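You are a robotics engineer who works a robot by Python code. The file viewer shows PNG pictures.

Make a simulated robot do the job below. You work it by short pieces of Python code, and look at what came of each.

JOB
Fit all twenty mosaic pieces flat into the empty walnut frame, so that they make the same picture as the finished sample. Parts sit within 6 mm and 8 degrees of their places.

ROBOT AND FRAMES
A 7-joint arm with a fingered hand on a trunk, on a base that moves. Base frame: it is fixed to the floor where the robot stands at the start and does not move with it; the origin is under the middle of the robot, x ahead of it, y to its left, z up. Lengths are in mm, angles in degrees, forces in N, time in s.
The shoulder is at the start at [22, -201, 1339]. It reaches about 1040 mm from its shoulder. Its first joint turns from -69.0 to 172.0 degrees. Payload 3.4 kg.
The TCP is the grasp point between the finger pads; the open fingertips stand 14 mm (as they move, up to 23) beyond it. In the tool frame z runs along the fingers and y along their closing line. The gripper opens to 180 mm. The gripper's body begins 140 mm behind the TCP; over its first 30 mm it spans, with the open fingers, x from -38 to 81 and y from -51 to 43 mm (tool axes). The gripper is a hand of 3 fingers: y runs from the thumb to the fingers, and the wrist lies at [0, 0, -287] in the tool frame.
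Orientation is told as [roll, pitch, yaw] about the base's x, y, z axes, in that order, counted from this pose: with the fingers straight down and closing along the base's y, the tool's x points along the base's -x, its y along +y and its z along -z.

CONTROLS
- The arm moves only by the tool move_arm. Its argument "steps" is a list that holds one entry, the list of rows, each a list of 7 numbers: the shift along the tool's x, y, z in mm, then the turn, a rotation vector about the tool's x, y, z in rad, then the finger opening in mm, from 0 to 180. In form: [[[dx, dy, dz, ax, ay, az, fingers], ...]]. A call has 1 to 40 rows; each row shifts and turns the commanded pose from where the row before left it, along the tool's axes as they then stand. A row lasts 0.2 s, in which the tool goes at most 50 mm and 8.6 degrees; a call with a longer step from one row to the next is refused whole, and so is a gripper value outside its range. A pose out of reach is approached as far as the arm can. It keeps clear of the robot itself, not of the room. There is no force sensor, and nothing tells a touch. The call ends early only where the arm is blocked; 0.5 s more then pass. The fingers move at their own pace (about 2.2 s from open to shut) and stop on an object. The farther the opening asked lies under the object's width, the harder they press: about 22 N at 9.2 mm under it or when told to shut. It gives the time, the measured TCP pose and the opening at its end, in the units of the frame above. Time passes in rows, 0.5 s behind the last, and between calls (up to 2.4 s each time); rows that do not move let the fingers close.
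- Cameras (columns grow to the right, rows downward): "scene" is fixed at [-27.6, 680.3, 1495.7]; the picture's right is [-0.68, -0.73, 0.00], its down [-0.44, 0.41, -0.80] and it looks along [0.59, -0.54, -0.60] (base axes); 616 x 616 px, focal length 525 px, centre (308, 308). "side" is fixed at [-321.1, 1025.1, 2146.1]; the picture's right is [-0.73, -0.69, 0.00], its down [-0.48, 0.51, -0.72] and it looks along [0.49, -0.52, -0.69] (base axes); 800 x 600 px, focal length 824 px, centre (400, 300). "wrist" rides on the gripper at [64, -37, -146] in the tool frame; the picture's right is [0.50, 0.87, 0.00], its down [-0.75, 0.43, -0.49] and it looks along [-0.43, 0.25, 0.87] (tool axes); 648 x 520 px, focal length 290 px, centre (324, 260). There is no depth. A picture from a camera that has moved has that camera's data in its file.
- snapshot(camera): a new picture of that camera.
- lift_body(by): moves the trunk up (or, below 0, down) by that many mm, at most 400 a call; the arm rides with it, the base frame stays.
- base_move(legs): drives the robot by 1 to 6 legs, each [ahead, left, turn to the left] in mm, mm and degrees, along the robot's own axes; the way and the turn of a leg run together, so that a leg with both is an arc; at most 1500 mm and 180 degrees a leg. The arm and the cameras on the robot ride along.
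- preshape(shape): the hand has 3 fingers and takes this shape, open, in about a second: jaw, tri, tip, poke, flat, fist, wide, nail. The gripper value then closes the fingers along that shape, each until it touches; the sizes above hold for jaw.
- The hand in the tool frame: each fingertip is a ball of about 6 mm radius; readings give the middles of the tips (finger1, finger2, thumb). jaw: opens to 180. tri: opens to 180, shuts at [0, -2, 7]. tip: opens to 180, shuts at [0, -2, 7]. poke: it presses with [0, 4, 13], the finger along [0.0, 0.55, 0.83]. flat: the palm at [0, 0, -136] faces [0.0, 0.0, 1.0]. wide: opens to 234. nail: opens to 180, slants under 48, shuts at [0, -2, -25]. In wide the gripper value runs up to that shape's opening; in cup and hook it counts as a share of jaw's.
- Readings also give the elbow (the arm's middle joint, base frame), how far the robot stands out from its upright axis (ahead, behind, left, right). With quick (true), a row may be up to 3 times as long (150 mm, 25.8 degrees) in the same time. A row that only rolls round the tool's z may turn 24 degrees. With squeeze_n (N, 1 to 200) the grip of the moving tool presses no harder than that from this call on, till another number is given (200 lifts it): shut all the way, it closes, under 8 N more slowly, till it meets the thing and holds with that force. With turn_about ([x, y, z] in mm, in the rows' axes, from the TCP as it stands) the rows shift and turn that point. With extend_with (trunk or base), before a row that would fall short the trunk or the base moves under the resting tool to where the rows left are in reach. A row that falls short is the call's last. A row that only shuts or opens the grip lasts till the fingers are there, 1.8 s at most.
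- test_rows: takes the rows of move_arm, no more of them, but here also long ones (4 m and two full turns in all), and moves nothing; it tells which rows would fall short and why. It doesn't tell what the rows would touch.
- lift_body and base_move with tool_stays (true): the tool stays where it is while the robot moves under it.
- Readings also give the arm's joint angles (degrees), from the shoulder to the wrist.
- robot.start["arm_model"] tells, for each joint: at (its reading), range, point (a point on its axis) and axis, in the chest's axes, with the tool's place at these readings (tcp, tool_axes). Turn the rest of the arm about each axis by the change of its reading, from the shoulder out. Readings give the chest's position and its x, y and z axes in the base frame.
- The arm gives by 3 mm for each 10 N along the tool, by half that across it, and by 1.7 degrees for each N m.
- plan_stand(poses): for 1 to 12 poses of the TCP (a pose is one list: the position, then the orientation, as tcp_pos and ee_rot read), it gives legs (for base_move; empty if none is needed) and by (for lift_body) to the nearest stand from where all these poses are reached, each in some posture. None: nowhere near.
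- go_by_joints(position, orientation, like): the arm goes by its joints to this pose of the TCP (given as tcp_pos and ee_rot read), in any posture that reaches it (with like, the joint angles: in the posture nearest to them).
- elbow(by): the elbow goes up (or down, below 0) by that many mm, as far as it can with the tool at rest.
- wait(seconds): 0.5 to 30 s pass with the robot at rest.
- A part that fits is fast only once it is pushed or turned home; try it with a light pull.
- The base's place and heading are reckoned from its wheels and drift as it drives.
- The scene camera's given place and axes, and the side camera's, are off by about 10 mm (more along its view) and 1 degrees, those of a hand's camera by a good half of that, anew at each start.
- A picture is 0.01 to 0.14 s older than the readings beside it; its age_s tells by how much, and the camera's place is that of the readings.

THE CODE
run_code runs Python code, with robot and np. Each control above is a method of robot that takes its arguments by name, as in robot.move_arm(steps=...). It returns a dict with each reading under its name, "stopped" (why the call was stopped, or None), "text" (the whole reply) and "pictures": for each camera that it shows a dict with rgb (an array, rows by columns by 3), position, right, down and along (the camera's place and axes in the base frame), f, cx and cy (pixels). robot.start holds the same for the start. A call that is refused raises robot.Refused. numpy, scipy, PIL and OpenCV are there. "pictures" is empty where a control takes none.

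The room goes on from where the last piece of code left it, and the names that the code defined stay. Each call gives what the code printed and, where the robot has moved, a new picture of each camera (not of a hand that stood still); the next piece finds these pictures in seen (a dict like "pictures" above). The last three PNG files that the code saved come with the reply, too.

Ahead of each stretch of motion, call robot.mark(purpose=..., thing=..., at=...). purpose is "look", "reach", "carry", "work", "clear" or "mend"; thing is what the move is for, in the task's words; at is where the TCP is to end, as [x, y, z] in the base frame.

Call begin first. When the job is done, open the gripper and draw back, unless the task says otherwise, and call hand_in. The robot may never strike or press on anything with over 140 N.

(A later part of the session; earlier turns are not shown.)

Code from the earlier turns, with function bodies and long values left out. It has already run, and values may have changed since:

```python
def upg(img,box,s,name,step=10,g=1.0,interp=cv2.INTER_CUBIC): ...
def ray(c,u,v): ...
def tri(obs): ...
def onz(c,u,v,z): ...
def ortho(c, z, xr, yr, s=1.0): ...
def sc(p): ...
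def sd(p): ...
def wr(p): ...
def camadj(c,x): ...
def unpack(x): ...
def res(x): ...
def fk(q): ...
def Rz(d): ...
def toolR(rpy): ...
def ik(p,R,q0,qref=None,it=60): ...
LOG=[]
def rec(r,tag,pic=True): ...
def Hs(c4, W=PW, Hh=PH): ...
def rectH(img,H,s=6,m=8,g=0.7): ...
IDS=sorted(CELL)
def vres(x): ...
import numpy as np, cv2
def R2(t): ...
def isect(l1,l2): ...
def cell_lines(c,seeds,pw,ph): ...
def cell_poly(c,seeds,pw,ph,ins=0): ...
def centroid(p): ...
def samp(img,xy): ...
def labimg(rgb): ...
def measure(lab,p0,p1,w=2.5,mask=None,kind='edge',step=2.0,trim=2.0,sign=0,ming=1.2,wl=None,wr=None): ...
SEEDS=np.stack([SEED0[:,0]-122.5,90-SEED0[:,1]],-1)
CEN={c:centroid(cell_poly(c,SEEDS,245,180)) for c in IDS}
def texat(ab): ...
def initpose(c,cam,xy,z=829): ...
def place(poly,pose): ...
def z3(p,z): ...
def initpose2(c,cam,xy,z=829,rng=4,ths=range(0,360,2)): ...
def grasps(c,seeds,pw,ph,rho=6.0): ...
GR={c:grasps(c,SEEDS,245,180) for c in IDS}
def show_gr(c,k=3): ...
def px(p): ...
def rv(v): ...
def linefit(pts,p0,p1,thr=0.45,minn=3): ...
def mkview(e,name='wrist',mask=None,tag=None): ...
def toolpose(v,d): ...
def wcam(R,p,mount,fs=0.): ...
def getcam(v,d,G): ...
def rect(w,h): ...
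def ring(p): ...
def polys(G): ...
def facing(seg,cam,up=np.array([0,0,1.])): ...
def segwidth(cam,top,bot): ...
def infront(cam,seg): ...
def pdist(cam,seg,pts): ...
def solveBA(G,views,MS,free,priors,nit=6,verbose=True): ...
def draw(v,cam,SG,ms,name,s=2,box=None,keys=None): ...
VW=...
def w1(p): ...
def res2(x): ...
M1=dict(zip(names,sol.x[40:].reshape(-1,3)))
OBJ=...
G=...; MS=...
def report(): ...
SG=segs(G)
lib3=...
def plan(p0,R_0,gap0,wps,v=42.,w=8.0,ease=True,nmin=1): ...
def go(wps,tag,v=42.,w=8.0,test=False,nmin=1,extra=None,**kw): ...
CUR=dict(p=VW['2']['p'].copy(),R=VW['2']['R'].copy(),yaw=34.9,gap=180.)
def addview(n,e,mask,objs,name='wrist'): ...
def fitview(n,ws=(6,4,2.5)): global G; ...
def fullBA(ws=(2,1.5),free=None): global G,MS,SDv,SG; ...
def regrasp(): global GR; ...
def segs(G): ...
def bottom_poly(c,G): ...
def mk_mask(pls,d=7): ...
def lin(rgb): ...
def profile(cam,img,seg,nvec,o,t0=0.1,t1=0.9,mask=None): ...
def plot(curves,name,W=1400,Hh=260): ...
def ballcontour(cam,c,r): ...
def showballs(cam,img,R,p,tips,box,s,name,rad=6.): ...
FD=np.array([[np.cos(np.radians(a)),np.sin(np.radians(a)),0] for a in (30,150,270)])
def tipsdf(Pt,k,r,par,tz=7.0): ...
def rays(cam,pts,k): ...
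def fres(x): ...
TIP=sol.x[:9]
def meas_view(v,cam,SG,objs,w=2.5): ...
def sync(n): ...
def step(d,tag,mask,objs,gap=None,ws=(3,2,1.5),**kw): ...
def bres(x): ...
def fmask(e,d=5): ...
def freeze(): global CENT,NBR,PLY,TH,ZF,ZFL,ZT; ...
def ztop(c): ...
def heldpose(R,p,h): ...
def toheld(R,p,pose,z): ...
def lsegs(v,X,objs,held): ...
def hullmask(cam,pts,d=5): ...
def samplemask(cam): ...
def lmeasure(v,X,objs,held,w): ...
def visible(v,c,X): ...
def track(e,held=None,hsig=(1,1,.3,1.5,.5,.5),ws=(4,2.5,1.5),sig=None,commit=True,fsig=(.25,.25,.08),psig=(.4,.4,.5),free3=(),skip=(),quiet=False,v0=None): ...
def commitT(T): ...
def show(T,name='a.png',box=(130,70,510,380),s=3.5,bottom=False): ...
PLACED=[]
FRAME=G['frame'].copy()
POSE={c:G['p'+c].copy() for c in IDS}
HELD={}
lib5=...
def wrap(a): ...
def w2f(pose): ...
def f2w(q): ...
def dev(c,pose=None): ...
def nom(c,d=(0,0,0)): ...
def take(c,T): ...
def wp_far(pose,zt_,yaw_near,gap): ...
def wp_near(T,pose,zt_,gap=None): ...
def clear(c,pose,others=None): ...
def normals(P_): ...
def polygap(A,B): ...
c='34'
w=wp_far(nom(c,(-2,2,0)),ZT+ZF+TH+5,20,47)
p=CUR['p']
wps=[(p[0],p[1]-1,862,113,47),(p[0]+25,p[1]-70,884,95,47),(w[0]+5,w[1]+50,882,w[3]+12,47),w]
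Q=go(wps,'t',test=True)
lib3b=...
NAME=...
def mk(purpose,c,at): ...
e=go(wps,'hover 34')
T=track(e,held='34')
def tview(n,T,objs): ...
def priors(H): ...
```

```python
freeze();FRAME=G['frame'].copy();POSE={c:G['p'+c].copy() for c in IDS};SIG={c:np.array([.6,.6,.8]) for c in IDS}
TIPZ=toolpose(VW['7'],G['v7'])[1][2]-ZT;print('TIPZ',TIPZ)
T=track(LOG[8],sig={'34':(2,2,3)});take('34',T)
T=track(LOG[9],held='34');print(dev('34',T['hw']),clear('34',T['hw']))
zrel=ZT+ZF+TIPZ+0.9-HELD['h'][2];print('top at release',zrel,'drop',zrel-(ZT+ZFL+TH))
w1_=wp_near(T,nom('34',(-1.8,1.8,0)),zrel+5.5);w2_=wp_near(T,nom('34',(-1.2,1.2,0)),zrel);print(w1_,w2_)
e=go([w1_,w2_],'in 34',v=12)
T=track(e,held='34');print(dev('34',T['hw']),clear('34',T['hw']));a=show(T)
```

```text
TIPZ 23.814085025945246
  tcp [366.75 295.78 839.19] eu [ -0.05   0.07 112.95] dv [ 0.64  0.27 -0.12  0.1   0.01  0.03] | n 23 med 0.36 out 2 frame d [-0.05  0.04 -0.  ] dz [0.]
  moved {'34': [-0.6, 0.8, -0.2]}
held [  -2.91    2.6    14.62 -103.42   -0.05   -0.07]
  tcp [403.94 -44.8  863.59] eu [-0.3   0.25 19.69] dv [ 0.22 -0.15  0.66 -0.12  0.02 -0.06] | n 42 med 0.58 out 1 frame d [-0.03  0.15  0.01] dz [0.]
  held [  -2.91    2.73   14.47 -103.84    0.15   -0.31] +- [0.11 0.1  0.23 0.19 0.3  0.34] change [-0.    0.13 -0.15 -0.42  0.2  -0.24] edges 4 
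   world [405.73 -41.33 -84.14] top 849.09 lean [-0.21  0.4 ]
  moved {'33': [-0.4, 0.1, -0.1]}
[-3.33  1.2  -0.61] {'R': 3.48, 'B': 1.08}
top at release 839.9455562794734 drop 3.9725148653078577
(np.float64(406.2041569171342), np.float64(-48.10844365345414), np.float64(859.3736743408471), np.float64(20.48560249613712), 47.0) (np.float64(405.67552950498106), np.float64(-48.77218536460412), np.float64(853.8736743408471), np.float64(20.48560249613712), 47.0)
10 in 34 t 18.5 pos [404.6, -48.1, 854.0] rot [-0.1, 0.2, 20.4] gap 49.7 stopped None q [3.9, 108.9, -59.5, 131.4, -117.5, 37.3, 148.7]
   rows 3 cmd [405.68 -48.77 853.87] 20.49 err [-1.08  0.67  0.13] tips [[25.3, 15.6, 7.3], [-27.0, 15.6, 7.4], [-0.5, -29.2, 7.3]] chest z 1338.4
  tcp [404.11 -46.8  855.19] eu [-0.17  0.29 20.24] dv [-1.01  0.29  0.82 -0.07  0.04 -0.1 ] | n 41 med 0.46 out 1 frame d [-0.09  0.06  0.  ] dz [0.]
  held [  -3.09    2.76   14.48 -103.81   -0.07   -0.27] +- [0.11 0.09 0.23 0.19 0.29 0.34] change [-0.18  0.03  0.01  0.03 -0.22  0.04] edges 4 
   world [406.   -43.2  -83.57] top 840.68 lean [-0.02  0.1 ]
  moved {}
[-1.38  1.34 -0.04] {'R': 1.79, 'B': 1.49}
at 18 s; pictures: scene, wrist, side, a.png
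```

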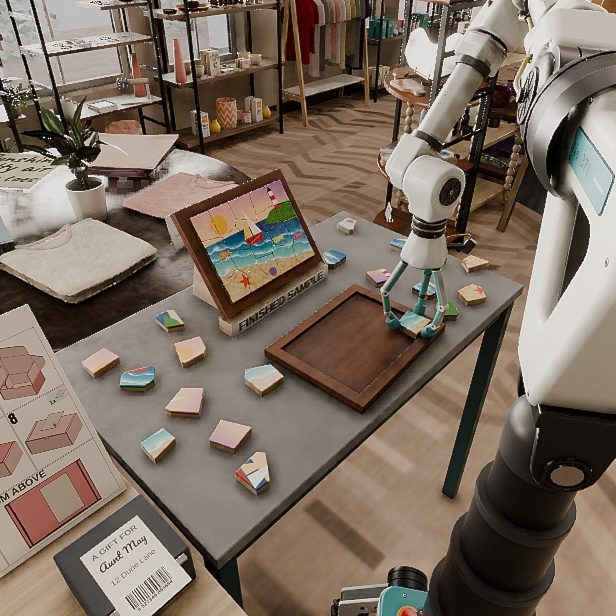

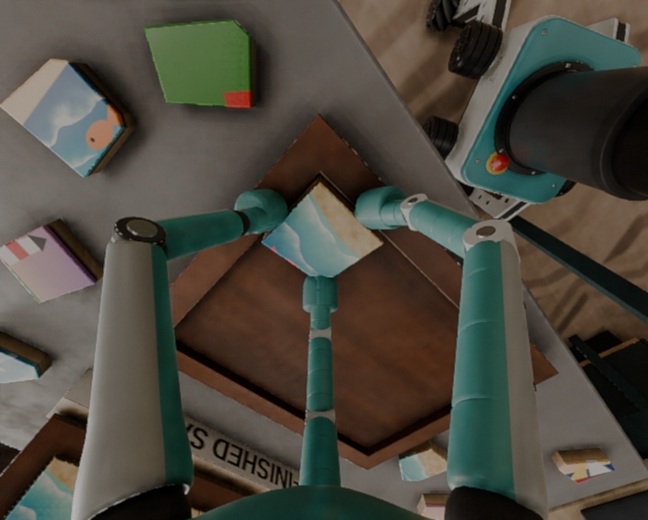

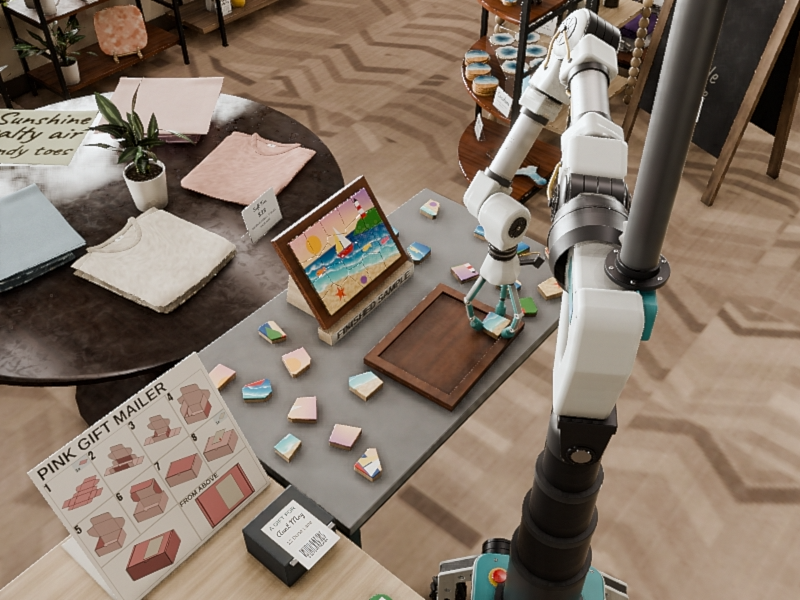

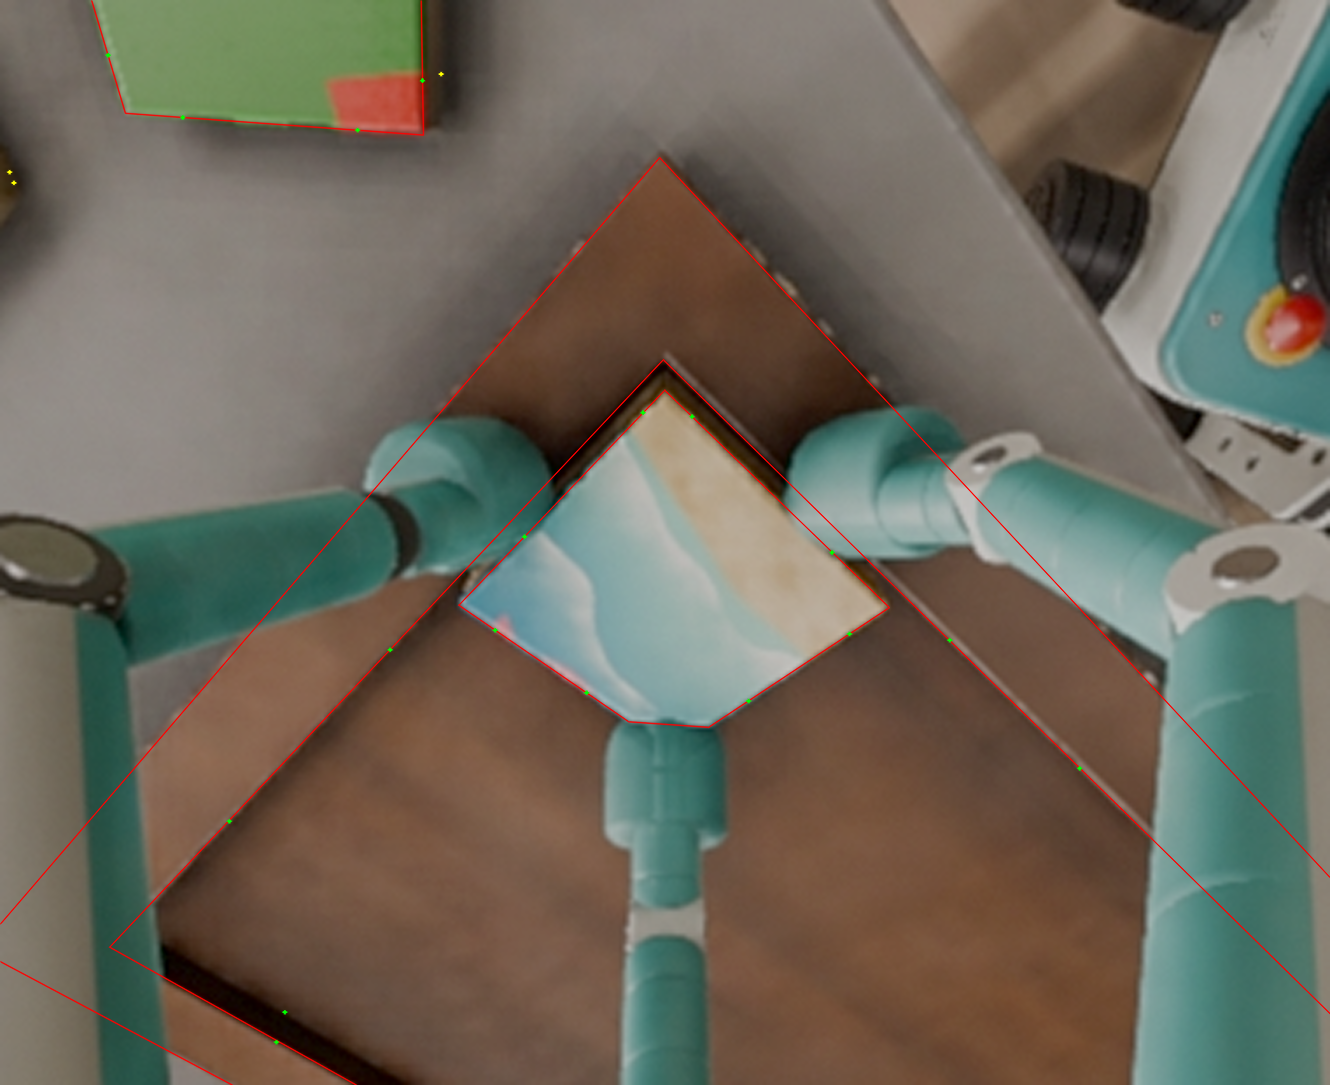

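```python
w2_=wp_near(T,nom('34',(1.4,-1.15,0)),zrel);print(w2_)
e=go([w2_],'home 34',v=12,nmin=2)
T=track(e,held='34',fsig=(.6,.6,.2));print(dev('34',T['hw']),clear('34',T['hw']));a=show(T)
```

```text
(np.float64(403.51413284779227), np.float64(-51.8183443662063), np.float64(853.1385505244721), np.float64(20.52087701479047), 47.0)
11 home 34 t 19.4 pos [404.9, -48.0, 855.5] rot [-0.1, 0.3, 20.1] gap 49.4 stopped None q [3.9, 109.1, -60.0, 131.4, -117.6, 36.7, 148.7]
   rows 2 cmd [403.51 -51.82 853.14] 20.52 err [1.39 3.82 2.36] tips [[25.3, 16.3, 7.2], [-28.0, 15.9, 6.7], [0.0, -29.5, 6.8]] chest z 1338.6
  tcp [402.61 -48.9  855.21] eu [-0.18  0.34 20.19] dv [-1.88 -0.59  0.13 -0.1   0.03  0.04] | n 42 med 0.58 out 1 frame d [-0.02  0.08 -0.  ] dz [0.]
  held [  -3.45    3.29   14.54 -104.64   -0.06   -0.21] +- [0.11 0.09 0.23 0.19 0.29 0.34] change [-0.36  0.53  0.06 -0.83  0.01  0.07] edges 4 
   world [404.64 -44.69 -84.44] top 840.64 lean [0.09 0.16]
  moved {}
[ 0.03 -0.17 -0.91] {'R': -0.02, 'B': -0.44}
at 19 s; pictures: scene, wrist, side, a.png
```

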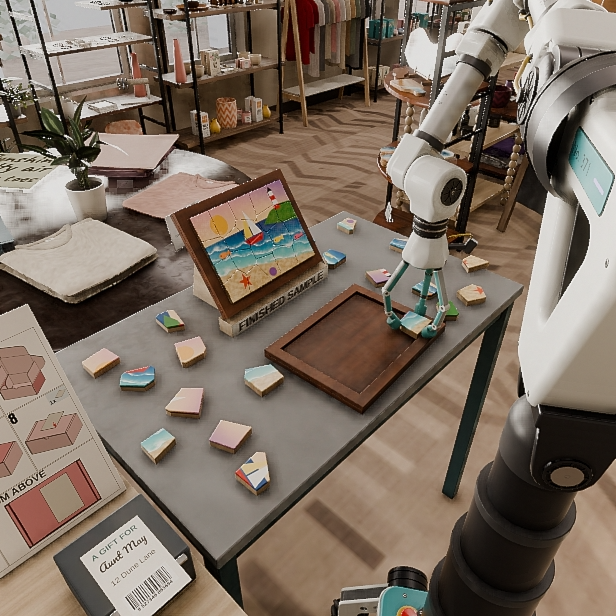

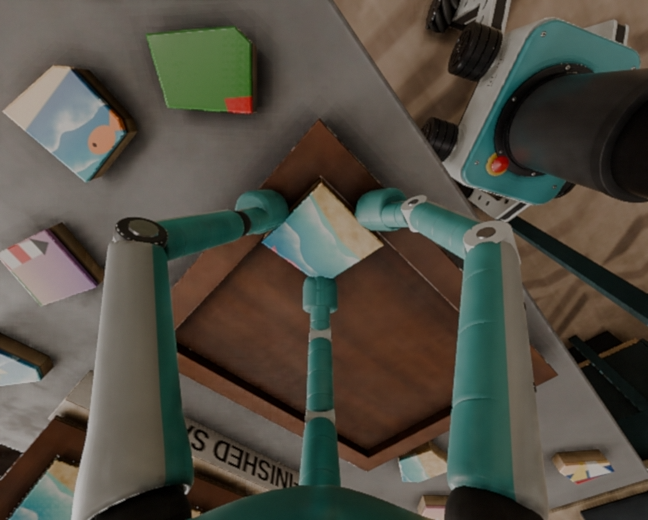

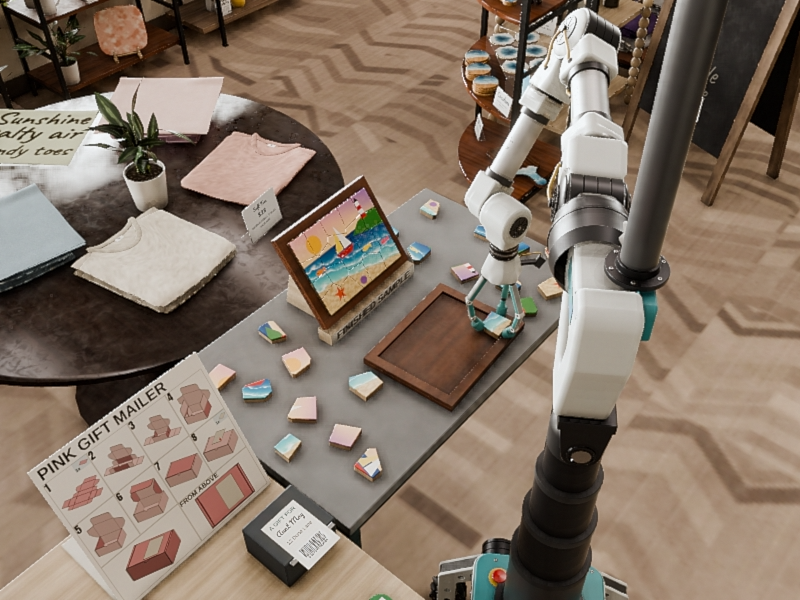

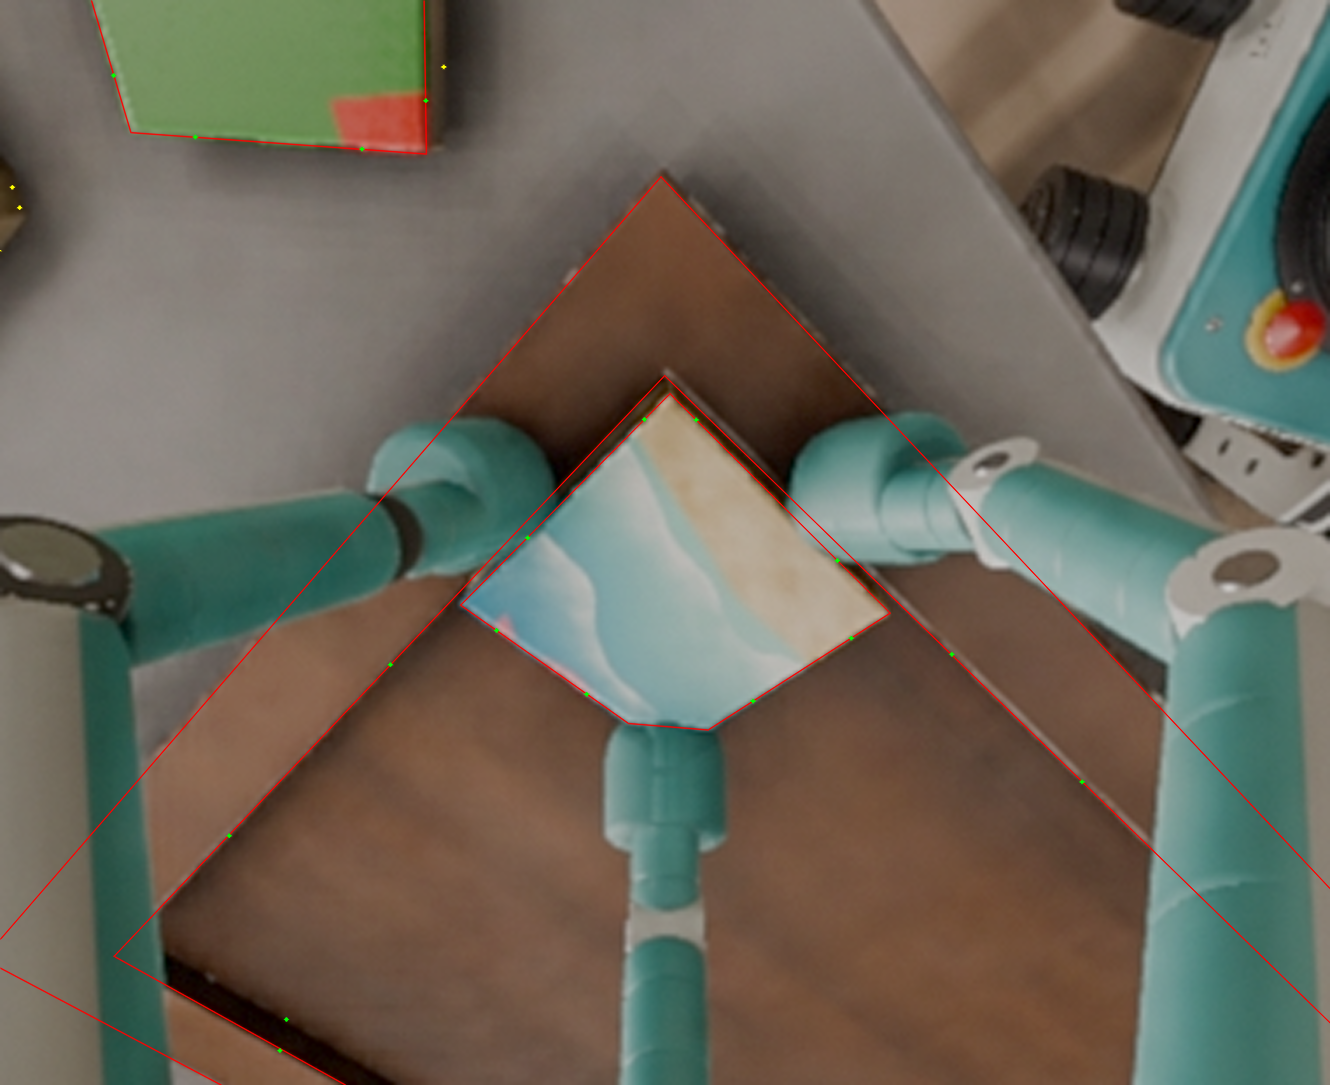

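```python
mk('clear','34',CUR['p']+[0,0,20])
def grip(g,tag,**kw):
    r=robot.move_arm(steps=[[[0,0,0,0,0,0,float(g)]]],**kw);e=rec(r,tag);CUR['gap']=float(g);e['cmd']=dict(CUR);print('   tips',r['fingertips']);return e
def laid(c,T):
    POSE[c]=T['hw'].copy()
    if c not in PLACED: PLACED.append(c)
e=grip(62,'open 34');laid('34',T)
T=track(e,sig={'34':(2,2,3)});print(dev('34'),clear('34',POSE['34']));a=show(T)
```

```text
12 open 34 t 21.0 pos [402.4, -50.4, 853.8] rot [0.0, 0.3, 20.2] gap 62.4 stopped None q [3.8, 109.1, -60.0, 131.3, -117.5, 36.7, 148.5]
   tips [[31.0, 17.9, 6.2], [-29.3, 16.9, 6.0], [-0.1, -36.9, 6.7]]
  tcp [401.57 -49.55 855.14] eu [-0.22  0.49 20.18] dv [-0.13  0.34  0.81 -0.18  0.03  0.03] | n 41 med 0.58 out 1 frame d [ 0.06 -0.05  0.01] dz [1.17]
  moved {'34': [0.6, -0.3, 0.5]}
[ 0.3   0.31 -0.41] {'R': -0.07, 'B': 0.27}
at 21 s; pictures: scene, wrist, side, a.png
```

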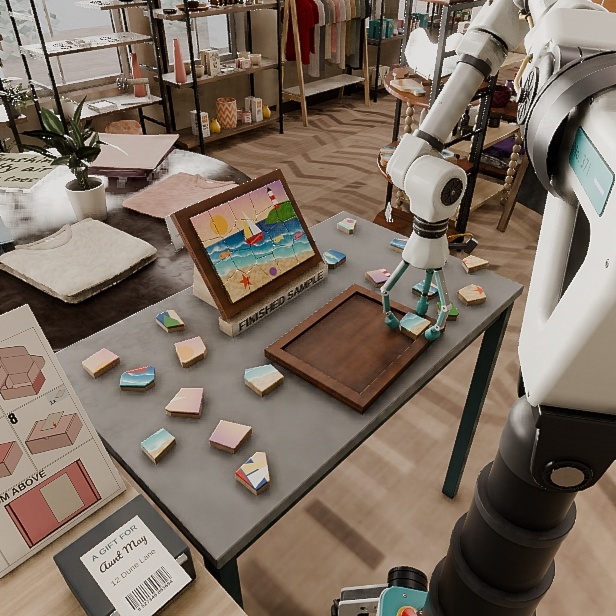

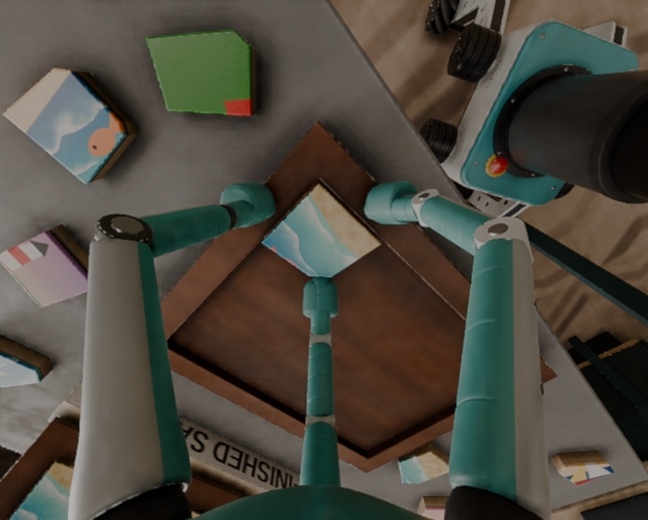

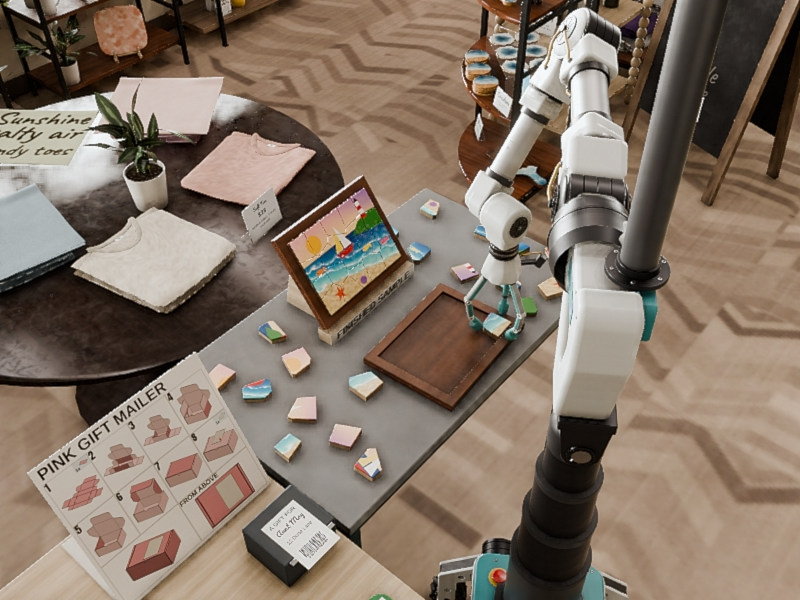

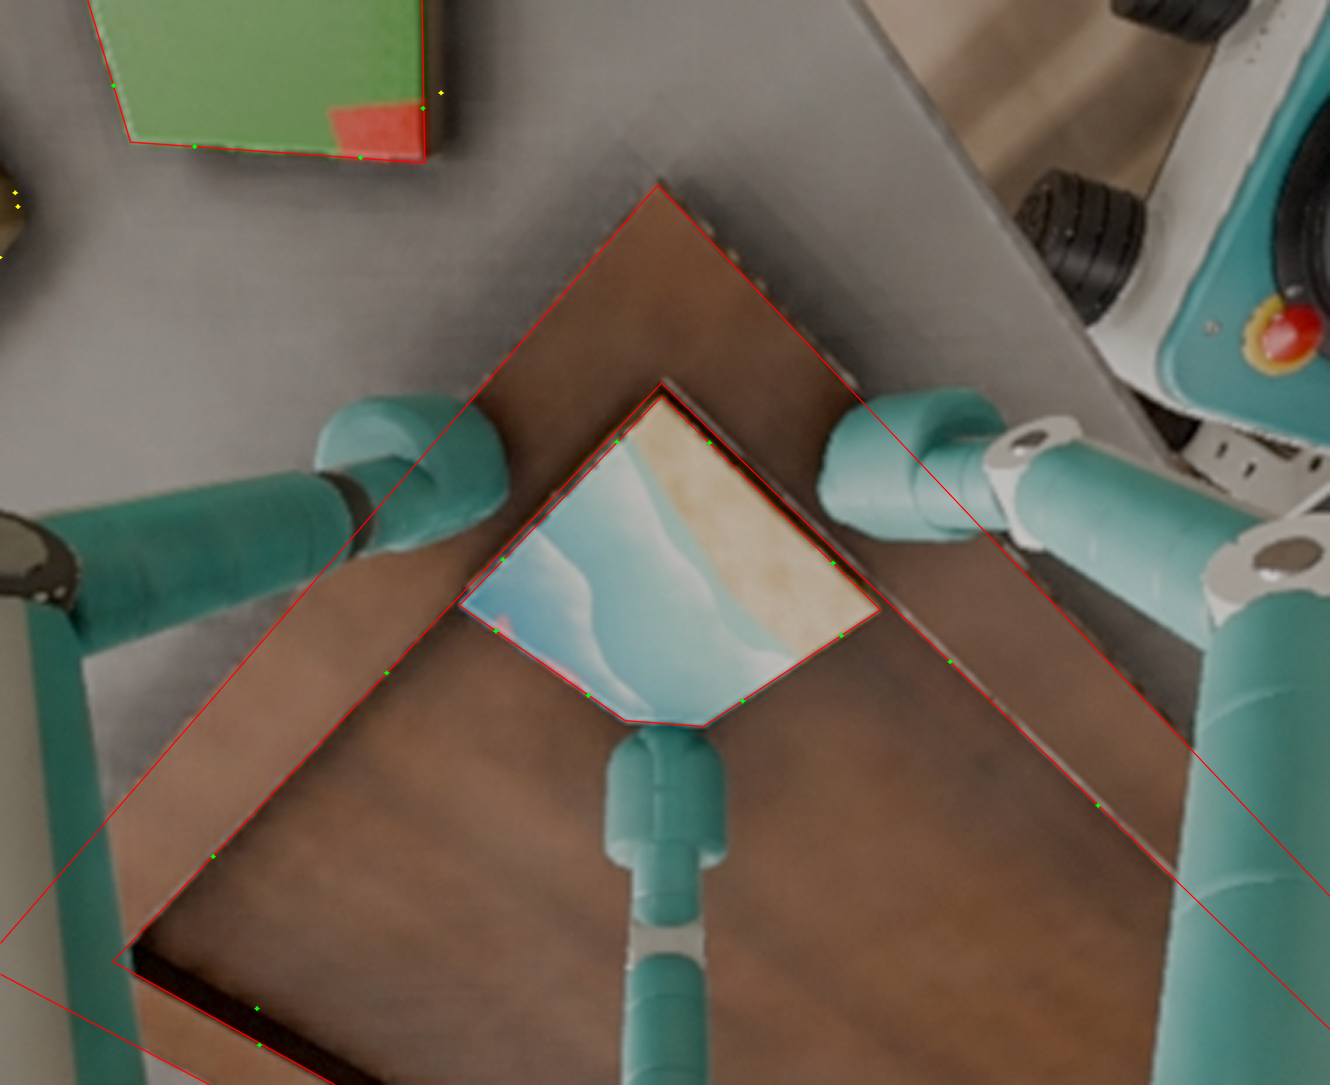

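```python
DZS=0.01
T=track(LOG[12],sig={'34':(2,2,3)},free3=['34'],commit=False);print(T['X']['34'],T['SD']['34'])
sc_=robot.snapshot(camera='scene')['pictures']['scene']
camS=getcam(VW['S'],G['vS'],G);vS=dict(cam=sc_,mask=None)
draw(vS,camS,{k:T['SG'][k] for k in ('t34','fi','fo')},[],'a.png',14,(375,295,460,360))
upg(sc_['rgb'],(375,295,460,360),14,'b.png',g=0.7)
for i in (9,10,11,12): print(i,LOG[i]['cmd']['p'],LOG[i]['T']['p']-LOG[i]['cmd']['p'],LOG[i]['T']['v']['pr']-LOG[i]['cmd']['p'],LOG[i]['T']['v']['pc']-LOG[i]['cmd']['p'])
```

```text
tcp [401.56 -49.55 855.2 ] eu [-0.21  0.5  20.17] dv [-0.14  0.34  0.86 -0.18  0.04  0.02] | n 42 med 0.53 out 1 frame d [0.   0.01 0.  ] dz [0.]
  moved {}
[405.17 -45.03 -83.93   1.33   0.29   0.38] [0.18 0.2  0.21 0.47 0.47 0.53]
9 [405.4  -46.63 863.02] [-1.46  1.84  0.57] [-0.9   1.73 -0.52] [-2.46  2.24  0.34]
10 [405.68 -48.77 853.87] [-1.56  1.98  1.31] [-1.08  0.67  0.13] [-0.03  2.7   0.86]
11 [403.51 -51.82 853.14] [-0.91  2.92  2.07] [1.39 3.82 2.36] [0.55 3.2  1.52]
12 [403.51 -51.82 853.14] [-1.95  2.26  2.06] [-1.11  1.42  0.66] [-2.51  2.44  1.74]
at 21 s; pictures: a.png, b.png
```

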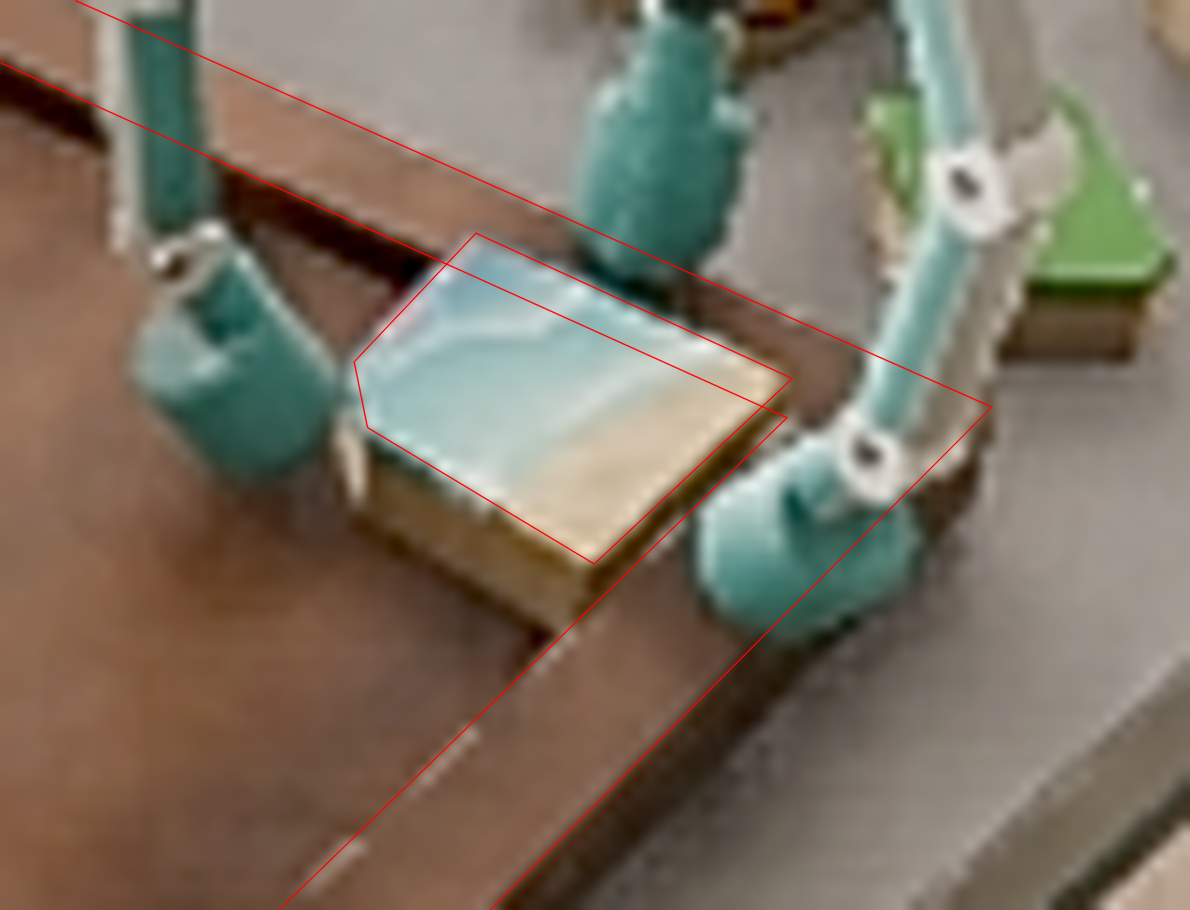

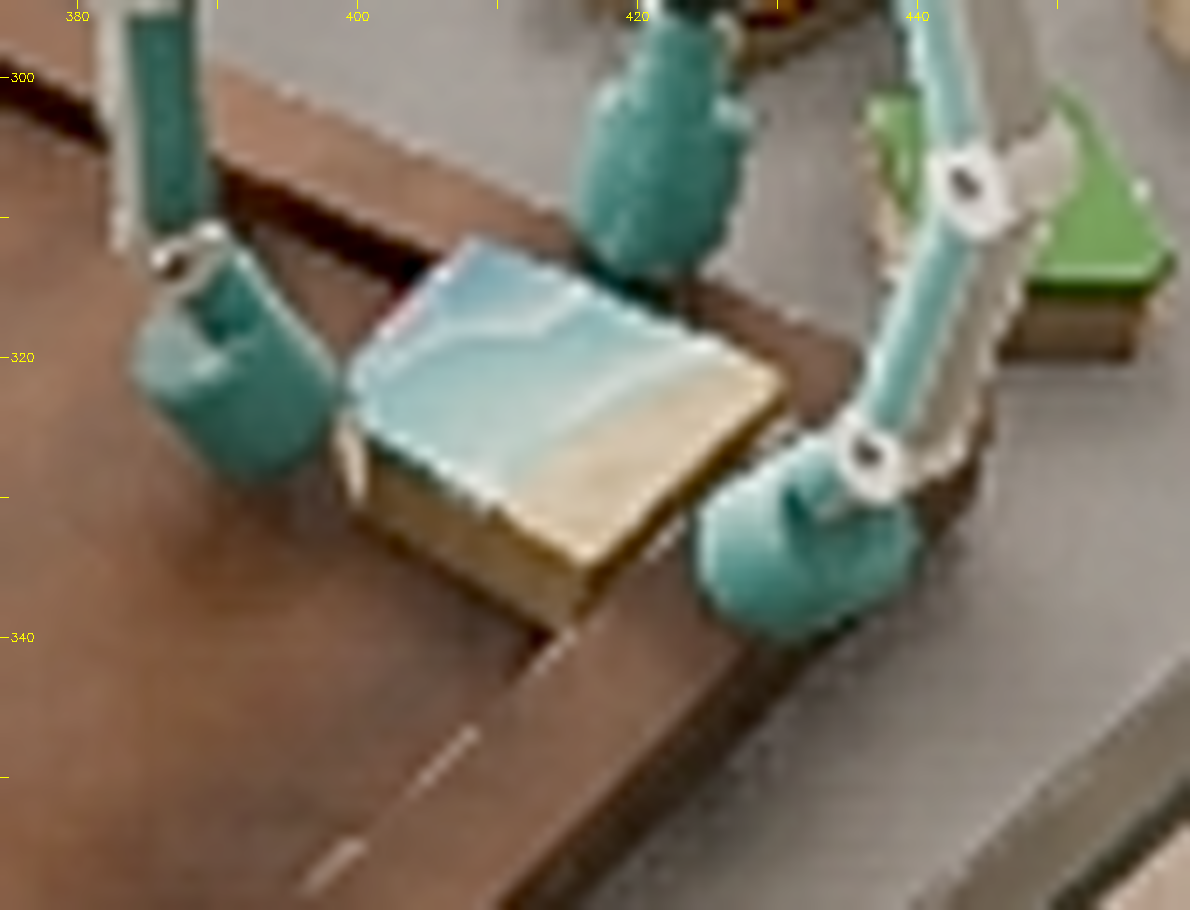

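```python
G['z'][3]=12.0;freeze();DZS=0.4
T=track(LOG[12],sig={'34':(2,2,3)});print(dev('34'),clear('34',POSE['34']))
cam=lambda n:getcam(VW[n],G['v'+n],G)
print('stand top front right',tri([(cam('1'),339.5,255),(cam('2'),251.3,44.3),(cam('3'),71,5.5)]))
print('stand top back right',tri([(cam('1'),322.5,268),(cam('2'),239.5,52.5)]))
print('stand bottom front right',onz(cam('3'),97,15,ZT),'left',onz(cam('3'),203,305,ZT),'top left',tri([(cam('2'),365.5,248),(cam('3'),194,323)]))
print('wedge back right',onz(cam('0'),395,408,ZT),onz(cam('1'),293,338,ZT),'left',M1['stBL'])
def onplane(cam_,u,v,n,d):
    o_,d_=ray(cam_,u,v);return o_+d_*(d-o_@n)/(d_@n)
camT=wcam(np.eye(3),np.zeros(3),G['mount'])
for g_,uv in ((180,(96,219)),(76,(114,224)),(50,(141,226))): print(g_,'thumb mid joint',onplane(camT,*uv,np.array([1.,0,0]),8))
n1=np.array([0.5,-np.sqrt(3)/2,0])
for g_,uv in ((180,(499.5,162.5)),(76,(433.5,190.3)),(50,(411.7,199.5))):
    q=onplane(camT,*uv,n1,7);print(g_,'f1 distal joint',q@FD[0],q[2])
R_,p_=toolpose(VW['4'],G['v4']);print('camera body corners (tool)')
R0_,p0_=toolpose(VW['0'],G['v0'])
for a,b in (((612.5,64),(688,81)),((606,58),(683,76)),((599,75),(679,91)),((595,69),(673,86))):
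    q,er=tri([(cam('S'),*a),(cam('D'),*b)]);print(R0_.T@(q-p0_),er)
```

```text
tcp [401.57 -49.57 855.15] eu [-0.21  0.49 20.18] dv [-0.13  0.32  0.81 -0.17  0.03  0.03] | n 41 med 0.59 out 1 frame d [ 0.   -0.01  0.  ] dz [0.65]
  moved {}
[ 0.33  0.28 -0.42] {'R': -0.1, 'B': 0.24}
stand top front right (array([671.24, -75.82, 828.99]), [6.1, 1.2, 5.0])
stand top back right (array([695.98, -77.28, 828.08]), [7.1, 7.1])
stand bottom front right [670.76 -72.99 810.58] left [643.68 221.62 810.58] top left (array([645.63, 226.59, 839.36]), [0.2, 0.2])
wedge back right [840.56 -11.7  810.58] [866.81  10.76 810.58] left [828.96 199.98 808.81]
180 thumb mid joint [  8.   -77.07 -71.35]
76 thumb mid joint [  8.   -73.06 -70.07]
50 thumb mid joint [  8.   -67.98 -65.46]
180 f1 distal joint 90.9982494486533 -20.893519419295018
76 f1 distal joint 63.7901341833479 -15.304209490141233
50 f1 distal joint 53.66166922360755 -13.243289981838274
camera body corners (tool)
[  80.38 -104.2  -149.47] [17.9, 17.9]
[  68.    -97.65 -159.64] [19.1, 19.1]
[  69.54  -88.67 -128.62] [20.6, 20.6]
[  60.08  -77.86 -140.72] [18.8, 18.8]
at 21 s; pictures: none, as the robot has not moved
```

```python
lib6 = r'''
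LOW=25.3; GRIPZ=15.5
def tilt_of(r): return np.interp(r,[20,30.2,43.8,96],[41,37,32,5])
_cache={}
def padcloud(r):
    key=round(r*2)/2
    if key in _cache: return _cache[key]
    par=TIP.copy();par[5]=tilt_of(key)
    g=np.stack(np.meshgrid(np.arange(-13,13.1,1.),-np.arange(key-12,key+30,1.),indexing='ij'),-1).reshape(-1,2)
    zs=np.arange(0,32,0.25);Pt=np.concatenate([np.repeat(g[:,None],len(zs),1),np.broadcast_to(zs[None,:,None],(len(g),len(zs),1))],-1)
    ins_=tipsdf(Pt,2,key,par)<0;ok=ins_.any(1);low=np.where(ins_,zs,-1).max(1)[ok];g=g[ok];low=low+LOW-low.max()
    out=np.concatenate([np.c_[g@R2(a).T,low] for a in (120,240,0)]);_cache[key]=out;return out
def linkspheres(r):
    S_=[];rm=np.interp(r,[20,30.2,43.8,96],[64,68,73,77]);rd=r+np.interp(r,[20,30.2,43.8,96],[26,23.5,20,-5])
    for d in FD:
        for a,b in (((35,-140),(rm,-67)),((rm,-67),(rd,-14)),((rd,-14),(r+10,8))):
            for t in np.linspace(0,1,7): S_.append([*(d[:2]*(a[0]+t*(b[0]-a[0]))),a[1]+t*(b[1]-a[1]),10 if a[1]<-20 else 12])
    S_+=[[0,0,z,rr] for z,rr in ((-150,52),(-180,48),(-230,50),(-287,62))]+[[76,-44,-152,30]]
    return np.array(S_)
def boxd(Pt,c,R,half):
    q=np.abs((Pt-c)@R)-half;return np.linalg.norm(np.maximum(q,0),axis=-1)+np.minimum(q.max(-1),0)
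def sampledist(Pt):
    sp=G['sample'];Rs=Rz(sp[3])@rv([sp[4],0,0]);Rb=Rz(sp[3])
    return np.minimum.reduce([boxd(Pt,sp[:3]+Rs@[0,0,-16],Rs,np.array([148,114.5,12])),boxd(Pt,np.array([672,76.5,ZT+17]),Rb,np.array([152,15,19])),boxd(Pt,np.array([765,88,ZT+40]),Rb,np.array([112,85,40])),
        boxd(Pt,np.array([560,700,940]),np.eye(3),np.array([90,148,145]))])
def polyd(xy,P_):
    A=P_;B=np.roll(P_,-1,0);d=B-A;t=np.clip(((xy[:,None]-A)*d).sum(-1)/(d*d).sum(-1),0,1)
    dist=np.linalg.norm(xy[:,None]-A-t[...,None]*d,axis=-1).min(1);ins_=(((xy[:,None]-A)*normals(P_)).sum(-1)<0).all(1)
    return np.where(ins_,-dist,dist)
def pickroom(c,xy,yaw,r,poses,placed):
    R=toolR([0,0,yaw]);p=np.r_[xy,ZT+TH+GRIPZ];pc=padcloud(r)[::3]@R.T+p;out={}
    low=pc[pc[:,2]<ZT+TH+1]
    for o,q in poses.items():
        if o!=c and o not in placed and np.hypot(*(q[:2]-xy))<130: out[o]=polyd(low[:,:2],place(PLY[o],q)).min()
    out['frame']=polyd(pc[pc[:,2]<ZT+ZF+1][:,:2],place(rect(*G['fdim'][2:]),FRAME)).min()
    ls=linkspheres(r);out['sample']=min((sampledist(ls[:,:3]@R.T+p)-ls[:,3]).min(),sampledist(pc).min())
    k=min(out,key=out.get);return out[k],k
def minz(xy,yaw,r,poses,placed,margin=1.0,per=False):
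    """lowest TCP height over the frame at which no pad touches"""
    pc=padcloud(r);w=pc@toolR([0,0,yaw]).T;q=w[:,:2]+xy;need=np.full(len(pc),ZT+ZFL)
    rim=(polyd(q,place(rect(*G['fdim'][:2]),FRAME))>-margin)&(polyd(q,place(rect(*G['fdim'][2:]),FRAME))<margin);need[rim]=ZT+ZF
    for o in placed:
        if np.hypot(*(poses[o][:2]-xy))<110: need[polyd(q,place(PLY[o],poses[o]))<margin]=ZT+ZFL+TH
    z=need+pc[:,2]
    return z.reshape(3,-1).max(1) if per else z.max()
'''
open('lib6.py','w').write(lib6); exec(lib6)
regrasp()
ORDER=['34','33','32','31','30','24','23','22','21','20','14','13','12','11','10','04','03','02','01','00']
def options(c,placed,poses,nmax=3):
    out=[];used=[]
    for g in GR[c]:
        if g['score']>GR[c][0]['score']+16 or any(abs((g['phi']-p+60)%120-60)<5 for p in used): continue
        used.append(g['phi']);ctr=place(g['c'][None],poses[c])[0];tg_=nom(c);ctr2=place(g['c'][None],tg_)[0]
        y=(g['phi']+poses[c][2]-270)%120;dth=wrap(tg_[2]-poses[c][2])
        zmin=max(minz(ctr2,y+dth,rr,poses,placed) for rr in (g['r']-2.8,g['r']+2));drop=zmin-GRIPZ-(ZT+ZFL+TH)
        for k in range(3):
            room=pickroom(c,ctr,y+120*k,g['r']+6,poses,placed)
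            out.append(dict(g=g,yaw=y+120*k,dth=dth,room=room,drop=drop))
    return out
poses={c:POSE[c].copy() for c in IDS};pl=['34'];OPT={}
for c in ORDER[1:]:
    OPT[c]=options(c,pl,poses);print(c,POSE[c].round(0),'turn %.0f'%OPT[c][0]['dth'])
    for i in range(0,len(OPT[c]),3):
        o=OPT[c][i:i+3];print('     phi %3d sc %2.0f mg %.1f drop %.1f '%(o[0]['g']['phi'],o[0]['g']['score'],o[0]['g']['mg'],o[0]['drop']),[(round(x['yaw']),round(x['room'][0]),x['room'][1]) for x in o])
    poses[c]=nom(c);pl.append(c)
```

```text
mple')]
     phi 105 sc 27 mg 13.8 drop 9.8  [(83, 144, 'sample'), (203, 127, 'sample'), (323, 144, 'sample')]
     phi  90 sc 32 mg 15.6 drop 9.8  [(68, 145, 'sample'), (188, 145, 'sample'), (308, 145, 'sample')]
     phi 110 sc 35 mg 10.3 drop 9.8  [(88, 145, 'sample'), (208, 121, 'sample'), (328, 145, 'sample')]
31 [ 461. -362.  252.] turn 24
     phi  33 sc 22 mg 4.4 drop 9.8  [(15, 8, '24'), (135, 7, '24'), (255, 7, '24')]
     phi  38 sc 22 mg 6.8 drop 9.8  [(20, 11, '24'), (140, 11, '24'), (260, 11, '24')]
     phi  43 sc 29 mg 6.6 drop 9.8  [(25, 13, '24'), (145, 13, '24'), (265, 13, '24')]
     phi  28 sc 33 mg 2.1 drop 9.8  [(10, 5, '24'), (130, 5, '24'), (250, 5, '24')]
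     phi 119 sc 37 mg 7.6 drop 9.8  [(101, 18, '24'), (221, 18, '24'), (341, 18, '24')]
30 [ 391. -246.  245.] turn 31
     phi  46 sc 26 mg 4.9 drop 2.9  [(21, 10, '10'), (141, 10, '10'), (261, 10, '10')]
     phi   6 sc 28 mg 9.1 drop 9.8  [(101, 22, '10'), (221, 22, '10'), (341, 22, '10')]
     phi   1 sc 33 mg 12.2 drop 9.8  [(96, 24, '10'), (216, 25, '10'), (336, 24, '10')]
     phi  51 sc 37 mg 3.1 drop 3.0  [(26, 14, '10'), (146, 14, '10'), (266, 14, '10')]
     phi 116 sc 41 mg 8.2 drop 9.8  [(91, 26, '14'), (211, 26, '14'), (331, 26, '10')]
24 [ 538. -310.   79.] turn -163
     phi  93 sc 31 mg 8.3 drop 4.8  [(22, 27, '11'), (142, 27, '11'), (262, 27, '11')]
     phi  98 sc 38 mg 7.2 drop 7.8  [(27, 31, '11'), (147, 31, '11'), (267, 31, '11')]
     phi  88 sc 44 mg 5.8 drop 4.5  [(17, 24, '11'), (137, 24, '11'), (257, 24, '11')]
23 [ 710. -131.  178.] turn 98
     phi 116 sc 13 mg 13.8 drop 9.8  [(24, 2, 'sample'), (144, 2, 'sample'), (264, 2, 'sample')]
     phi   1 sc 18 mg 15.0 drop 9.8  [(29, -1, 'sample'), (149, -1, 'sample'), (269, -1, 'sample')]
     phi 111 sc 19 mg 11.8 drop 9.8  [(19, 7, 'sample'), (139, 7, 'sample'), (259, 7, 'sample')]
     phi   6 sc 25 mg 12.1 drop 9.8  [(34, -4, 'sample'), (154, -4, 'sample'), (274, -4, 'sample')]
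     phi 106 sc 26 mg 9.7 drop 9.8  [(14, 11, 'sample'), (134, 11, 'sample'), (254, 11, 'sample')]
22 [660. 426. 232.] turn 44
     phi   4 sc 22 mg 11.5 drop 9.8  [(86, 18, '00'), (206, 18, '00'), (326, 18, '00')]
     phi 119 sc 28 mg 8.0 drop 9.8  [(81, 20, '00'), (201, 20, '00'), (321, 20, '00')]
     phi   9 sc 28 mg 12.4 drop 9.8  [(91, 17, '00'), (211, 17, '00'), (331, 17, '00')]
     phi  14 sc 35 mg 10.0 drop 9.8  [(96, 15, '00'), (216, 15, '00'), (336, 15, '00')]
     phi  43 sc 36 mg 4.3 drop 9.8  [(5, 12, '00'), (125, 12, '00'), (245, 12, '00')]
21 [ 816. -136.  187.] turn 89
     phi  60 sc 19 mg 10.1 drop 9.8  [(97, 18, 'sample'), (217, 8, 'sample'), (337, 18, 'sample')]
     phi  55 sc 26 mg 12.9 drop 9.8  [(92, 20, 'sample'), (212, 14, 'sample'), (332, 20, 'sample')]
     phi  65 sc 28 mg 6.8 drop 9.8  [(102, 17, 'sample'), (222, 2, 'sample'), (342, 17, 'sample')]
     phi  92 sc 29 mg 4.8 drop 9.8  [(9, 22, 'sample'), (129, 22, 'sample'), (249, -34, 'sample')]
     phi  50 sc 32 mg 11.0 drop 9.8  [(87, 22, 'sample'), (207, 20, 'sample'), (327, 22, 'sample')]
20 [508. 476. 271.] turn 6
     phi  69 sc 28 mg 9.7 drop 9.8  [(70, -5, 'sample'), (190, -13, 'sample'), (310, -5, 'sample')]
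     phi  64 sc 33 mg 9.7 drop 9.8  [(65, -5, 'sample'), (185, -7, 'sample'), (305, -5, 'sample')]
     phi  74 sc 35 mg 8.1 drop 9.8  [(75, -4, 'sample'), (195, -19, 'sample'), (315, -4, 'sample')]
     phi  59 sc 42 mg 7.2 drop 9.8  [(60, -5, 'sample'), (180, -5, 'sample'), (300, -5, 'sample')]
14 [ 392. -153.  325.] turn -48
     phi  56 sc 29 mg 11.8 drop 9.8  [(111, 13, 'frame'), (231, 13, 'frame'), (351, 13, 'frame')]
     phi  51 sc 35 mg 11.6 drop 9.8  [(106, 9, 'frame'), (226, 9, 'frame'), (346, 9, 'frame')]
     phi  61 sc 36 mg 8.4 drop 9.8  [(116, 18, 'frame'), (236, 18, 'frame'), (356, 18, 'frame')]
     phi  46 sc 42 mg 9.2 drop 9.8  [(101, 6, 'frame'), (221, 6, 'frame'), (341, 6, 'frame')]
13 [768. 293. 165.] turn 112
     phi  70 sc 30 mg 12.2 drop 9.8  [(85, -8, 'sample'), (205, 0, 'sample'), (325, 0, 'sample')]
     phi  75 sc 36 mg 9.2 drop 9.8  [(90, -2, 'sample'), (210, 1, 'sample'), (330, 1, 'sample')]
     phi  65 sc 37 mg 8.8 drop 9.8  [(80, -14, 'sample'), (200, -1, 'sample'), (320, -1, 'sample')]
     phi  10 sc 44 mg 12.0 drop 9.8  [(25, 5, 'sample'), (145, 7, 'sample'), (265, 7, 'sample')]
12 [361. 401. 171.] turn 106
     phi  62 sc 19 mg 18.1 drop 9.8  [(83, -1, '03'), (203, -1, '03'), (323, -1, '03')]
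     phi  57 sc 25 mg 16.4 drop 9.8  [(78, 0, '03'), (198, 0, '03'), (318, -1, '03')]
     phi  67 sc 26 mg 15.6 drop 9.8  [(88, 0, '03'), (208, 0, '03'), (328, -1, '03')]
     phi  52 sc 32 mg 13.2 drop 9.8  [(73, 1, '03'), (193, 1, '03'), (313, 1, '03')]
     phi  72 sc 33 mg 12.6 drop 9.8  [(93, 3, '03'), (213, 2, '03'), (333, 3, '03')]
11 [ 633. -303.  201.] turn 75
     phi   2 sc 19 mg 13.1 drop 9.8  [(53, 162, 'sample'), (173, 162, 'sample'), (293, 162, 'sample')]
     phi   7 sc 24 mg 10.3 drop 9.8  [(58, 162, 'sample'), (178, 162, 'sample'), (298, 162, 'sample')]
     phi 117 sc 26 mg 14.5 drop 9.8  [(48, 161, 'sample'), (168, 161, 'sample'), (288, 161, 'sample')]
     phi  12 sc 32 mg 7.4 drop 9.8  [(63, 164, 'sample'), (183, 164, 'sample'), (303, 164, 'sample')]
     phi 112 sc 32 mg 12.0 drop 9.8  [(43, 162, 'sample'), (163, 162, 'sample'), (283, 162, 'sample')]
10 [ 469. -186.  178.] turn 98
     phi  58 sc 41 mg 2.6 drop 9.8  [(86, 27, '04'), (206, 27, '04'), (326, 27, '04')]
04 [ 577. -151.   70.] turn -154
     phi   2 sc 52 mg 2.3 drop 9.8  [(42, 17, 'frame'), (162, 17, 'frame'), (282, 17, 'frame')]
     phi  31 sc 53 mg 2.4 drop 9.8  [(71, 8, 'frame'), (191, 8, 'frame'), (311, 7, 'frame')]
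     phi  86 sc 54 mg 2.3 drop 9.8  [(6, 36, 'frame'), (126, 36, 'frame'), (246, 36, 'frame')]
     phi  81 sc 59 mg 3.5 drop 9.8  [(1, 30, 'frame'), (121, 30, 'frame'), (241, 31, 'frame')]
03 [442. 384.  24.] turn -108
     phi  63 sc 36 mg 6.7 drop 9.8  [(57, 34, '02'), (177, 34, '02'), (297, 34, '02')]
     phi  29 sc 43 mg 2.9 drop 9.8  [(23, 42, '02'), (143, 42, '02'), (263, 42, '02')]
     phi  68 sc 46 mg 5.2 drop 9.8  [(62, 31, '02'), (182, 31, '02'), (302, 31, '02')]
     phi  58 sc 49 mg 3.5 drop 9.8  [(52, 37, '02'), (172, 37, '02'), (292, 37, '02')]
02 [552. 396. 137.] turn 139
     phi 108 sc 20 mg 10.7 drop 9.8  [(95, 89, 'sample'), (215, 47, 'sample'), (335, 89, 'sample')]
     phi 113 sc 26 mg 12.9 drop 9.8  [(100, 93, 'sample'), (220, 45, 'sample'), (340, 93, 'sample')]
     phi 103 sc 27 mg 8.4 drop 9.8  [(90, 85, 'sample'), (210, 50, 'sample'), (330, 85, 'sample')]
     phi 118 sc 33 mg 14.0 drop 9.8  [(105, 98, 'sample'), (225, 43, 'sample'), (345, 98, 'sample')]
     phi  68 sc 36 mg 4.7 drop 9.8  [(55, 70, 'sample'), (175, 70, 'sample'), (295, 70, 'sample')]
01 [658. 315. 253.] turn 23
     phi  76 sc 29 mg 4.5 drop 9.8  [(59, 36, 'sample'), (179, 36, 'sample'), (299, 36, 'sample')]
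     phi  81 sc 31 mg 6.3 drop 9.8  [(64, 41, 'sample'), (184, 42, 'sample'), (304, 42, 'sample')]
     phi  29 sc 35 mg 7.2 drop 9.8  [(12, 8, 'sample'), (132, 8, 'sample'), (252, 8, 'sample')]
     phi  86 sc 36 mg 7.2 drop 9.8  [(69, 35, 'sample'), (189, 48, 'sample'), (309, 48, 'sample')]
     phi  71 sc 36 mg 2.7 drop 9.8  [(54, 29, 'sample'), (174, 29, 'sample'), (294, 29, 'sample')]
00 [747. 456. 191.] turn 85
     phi  89 sc 33 mg 9.0 drop 9.8  [(10, 70, 'sample'), (130, 70, 'sample'), (250, 55, 'sample')]
     phi  29 sc 37 mg 9.8 drop 9.8  [(70, 81, 'sample'), (190, 81, 'sample'), (310, 39, 'sample')]
     phi  84 sc 38 mg 11.5 drop 9.8  [(5, 66, 'sample'), (125, 66, 'sample'), (245, 61, 'sample')]
     phi  34 sc 43 mg 8.6 drop 9.8  [(75, 74, 'sample'), (195, 74, 'sample'), (315, 45, 'sample')]
     phi  94 sc 44 mg 6.5 drop 9.8  [(15, 75, 'sample'), (135, 75, 'sample'), (255, 49, 'sample')]
     phi  79 sc 45 mg 9.7 drop 9.8  [(0, 62, 'sample'), (120, 62, 'sample'), (240, 62, 'sample')]
     phi  24 sc 45 mg 6.8 drop 9.8  [(65, 84, 'sample'), (185, 84, 'sample'), (305, 33, 'sample')]
at 21 s; pictures: none, as the robot has not moved
```

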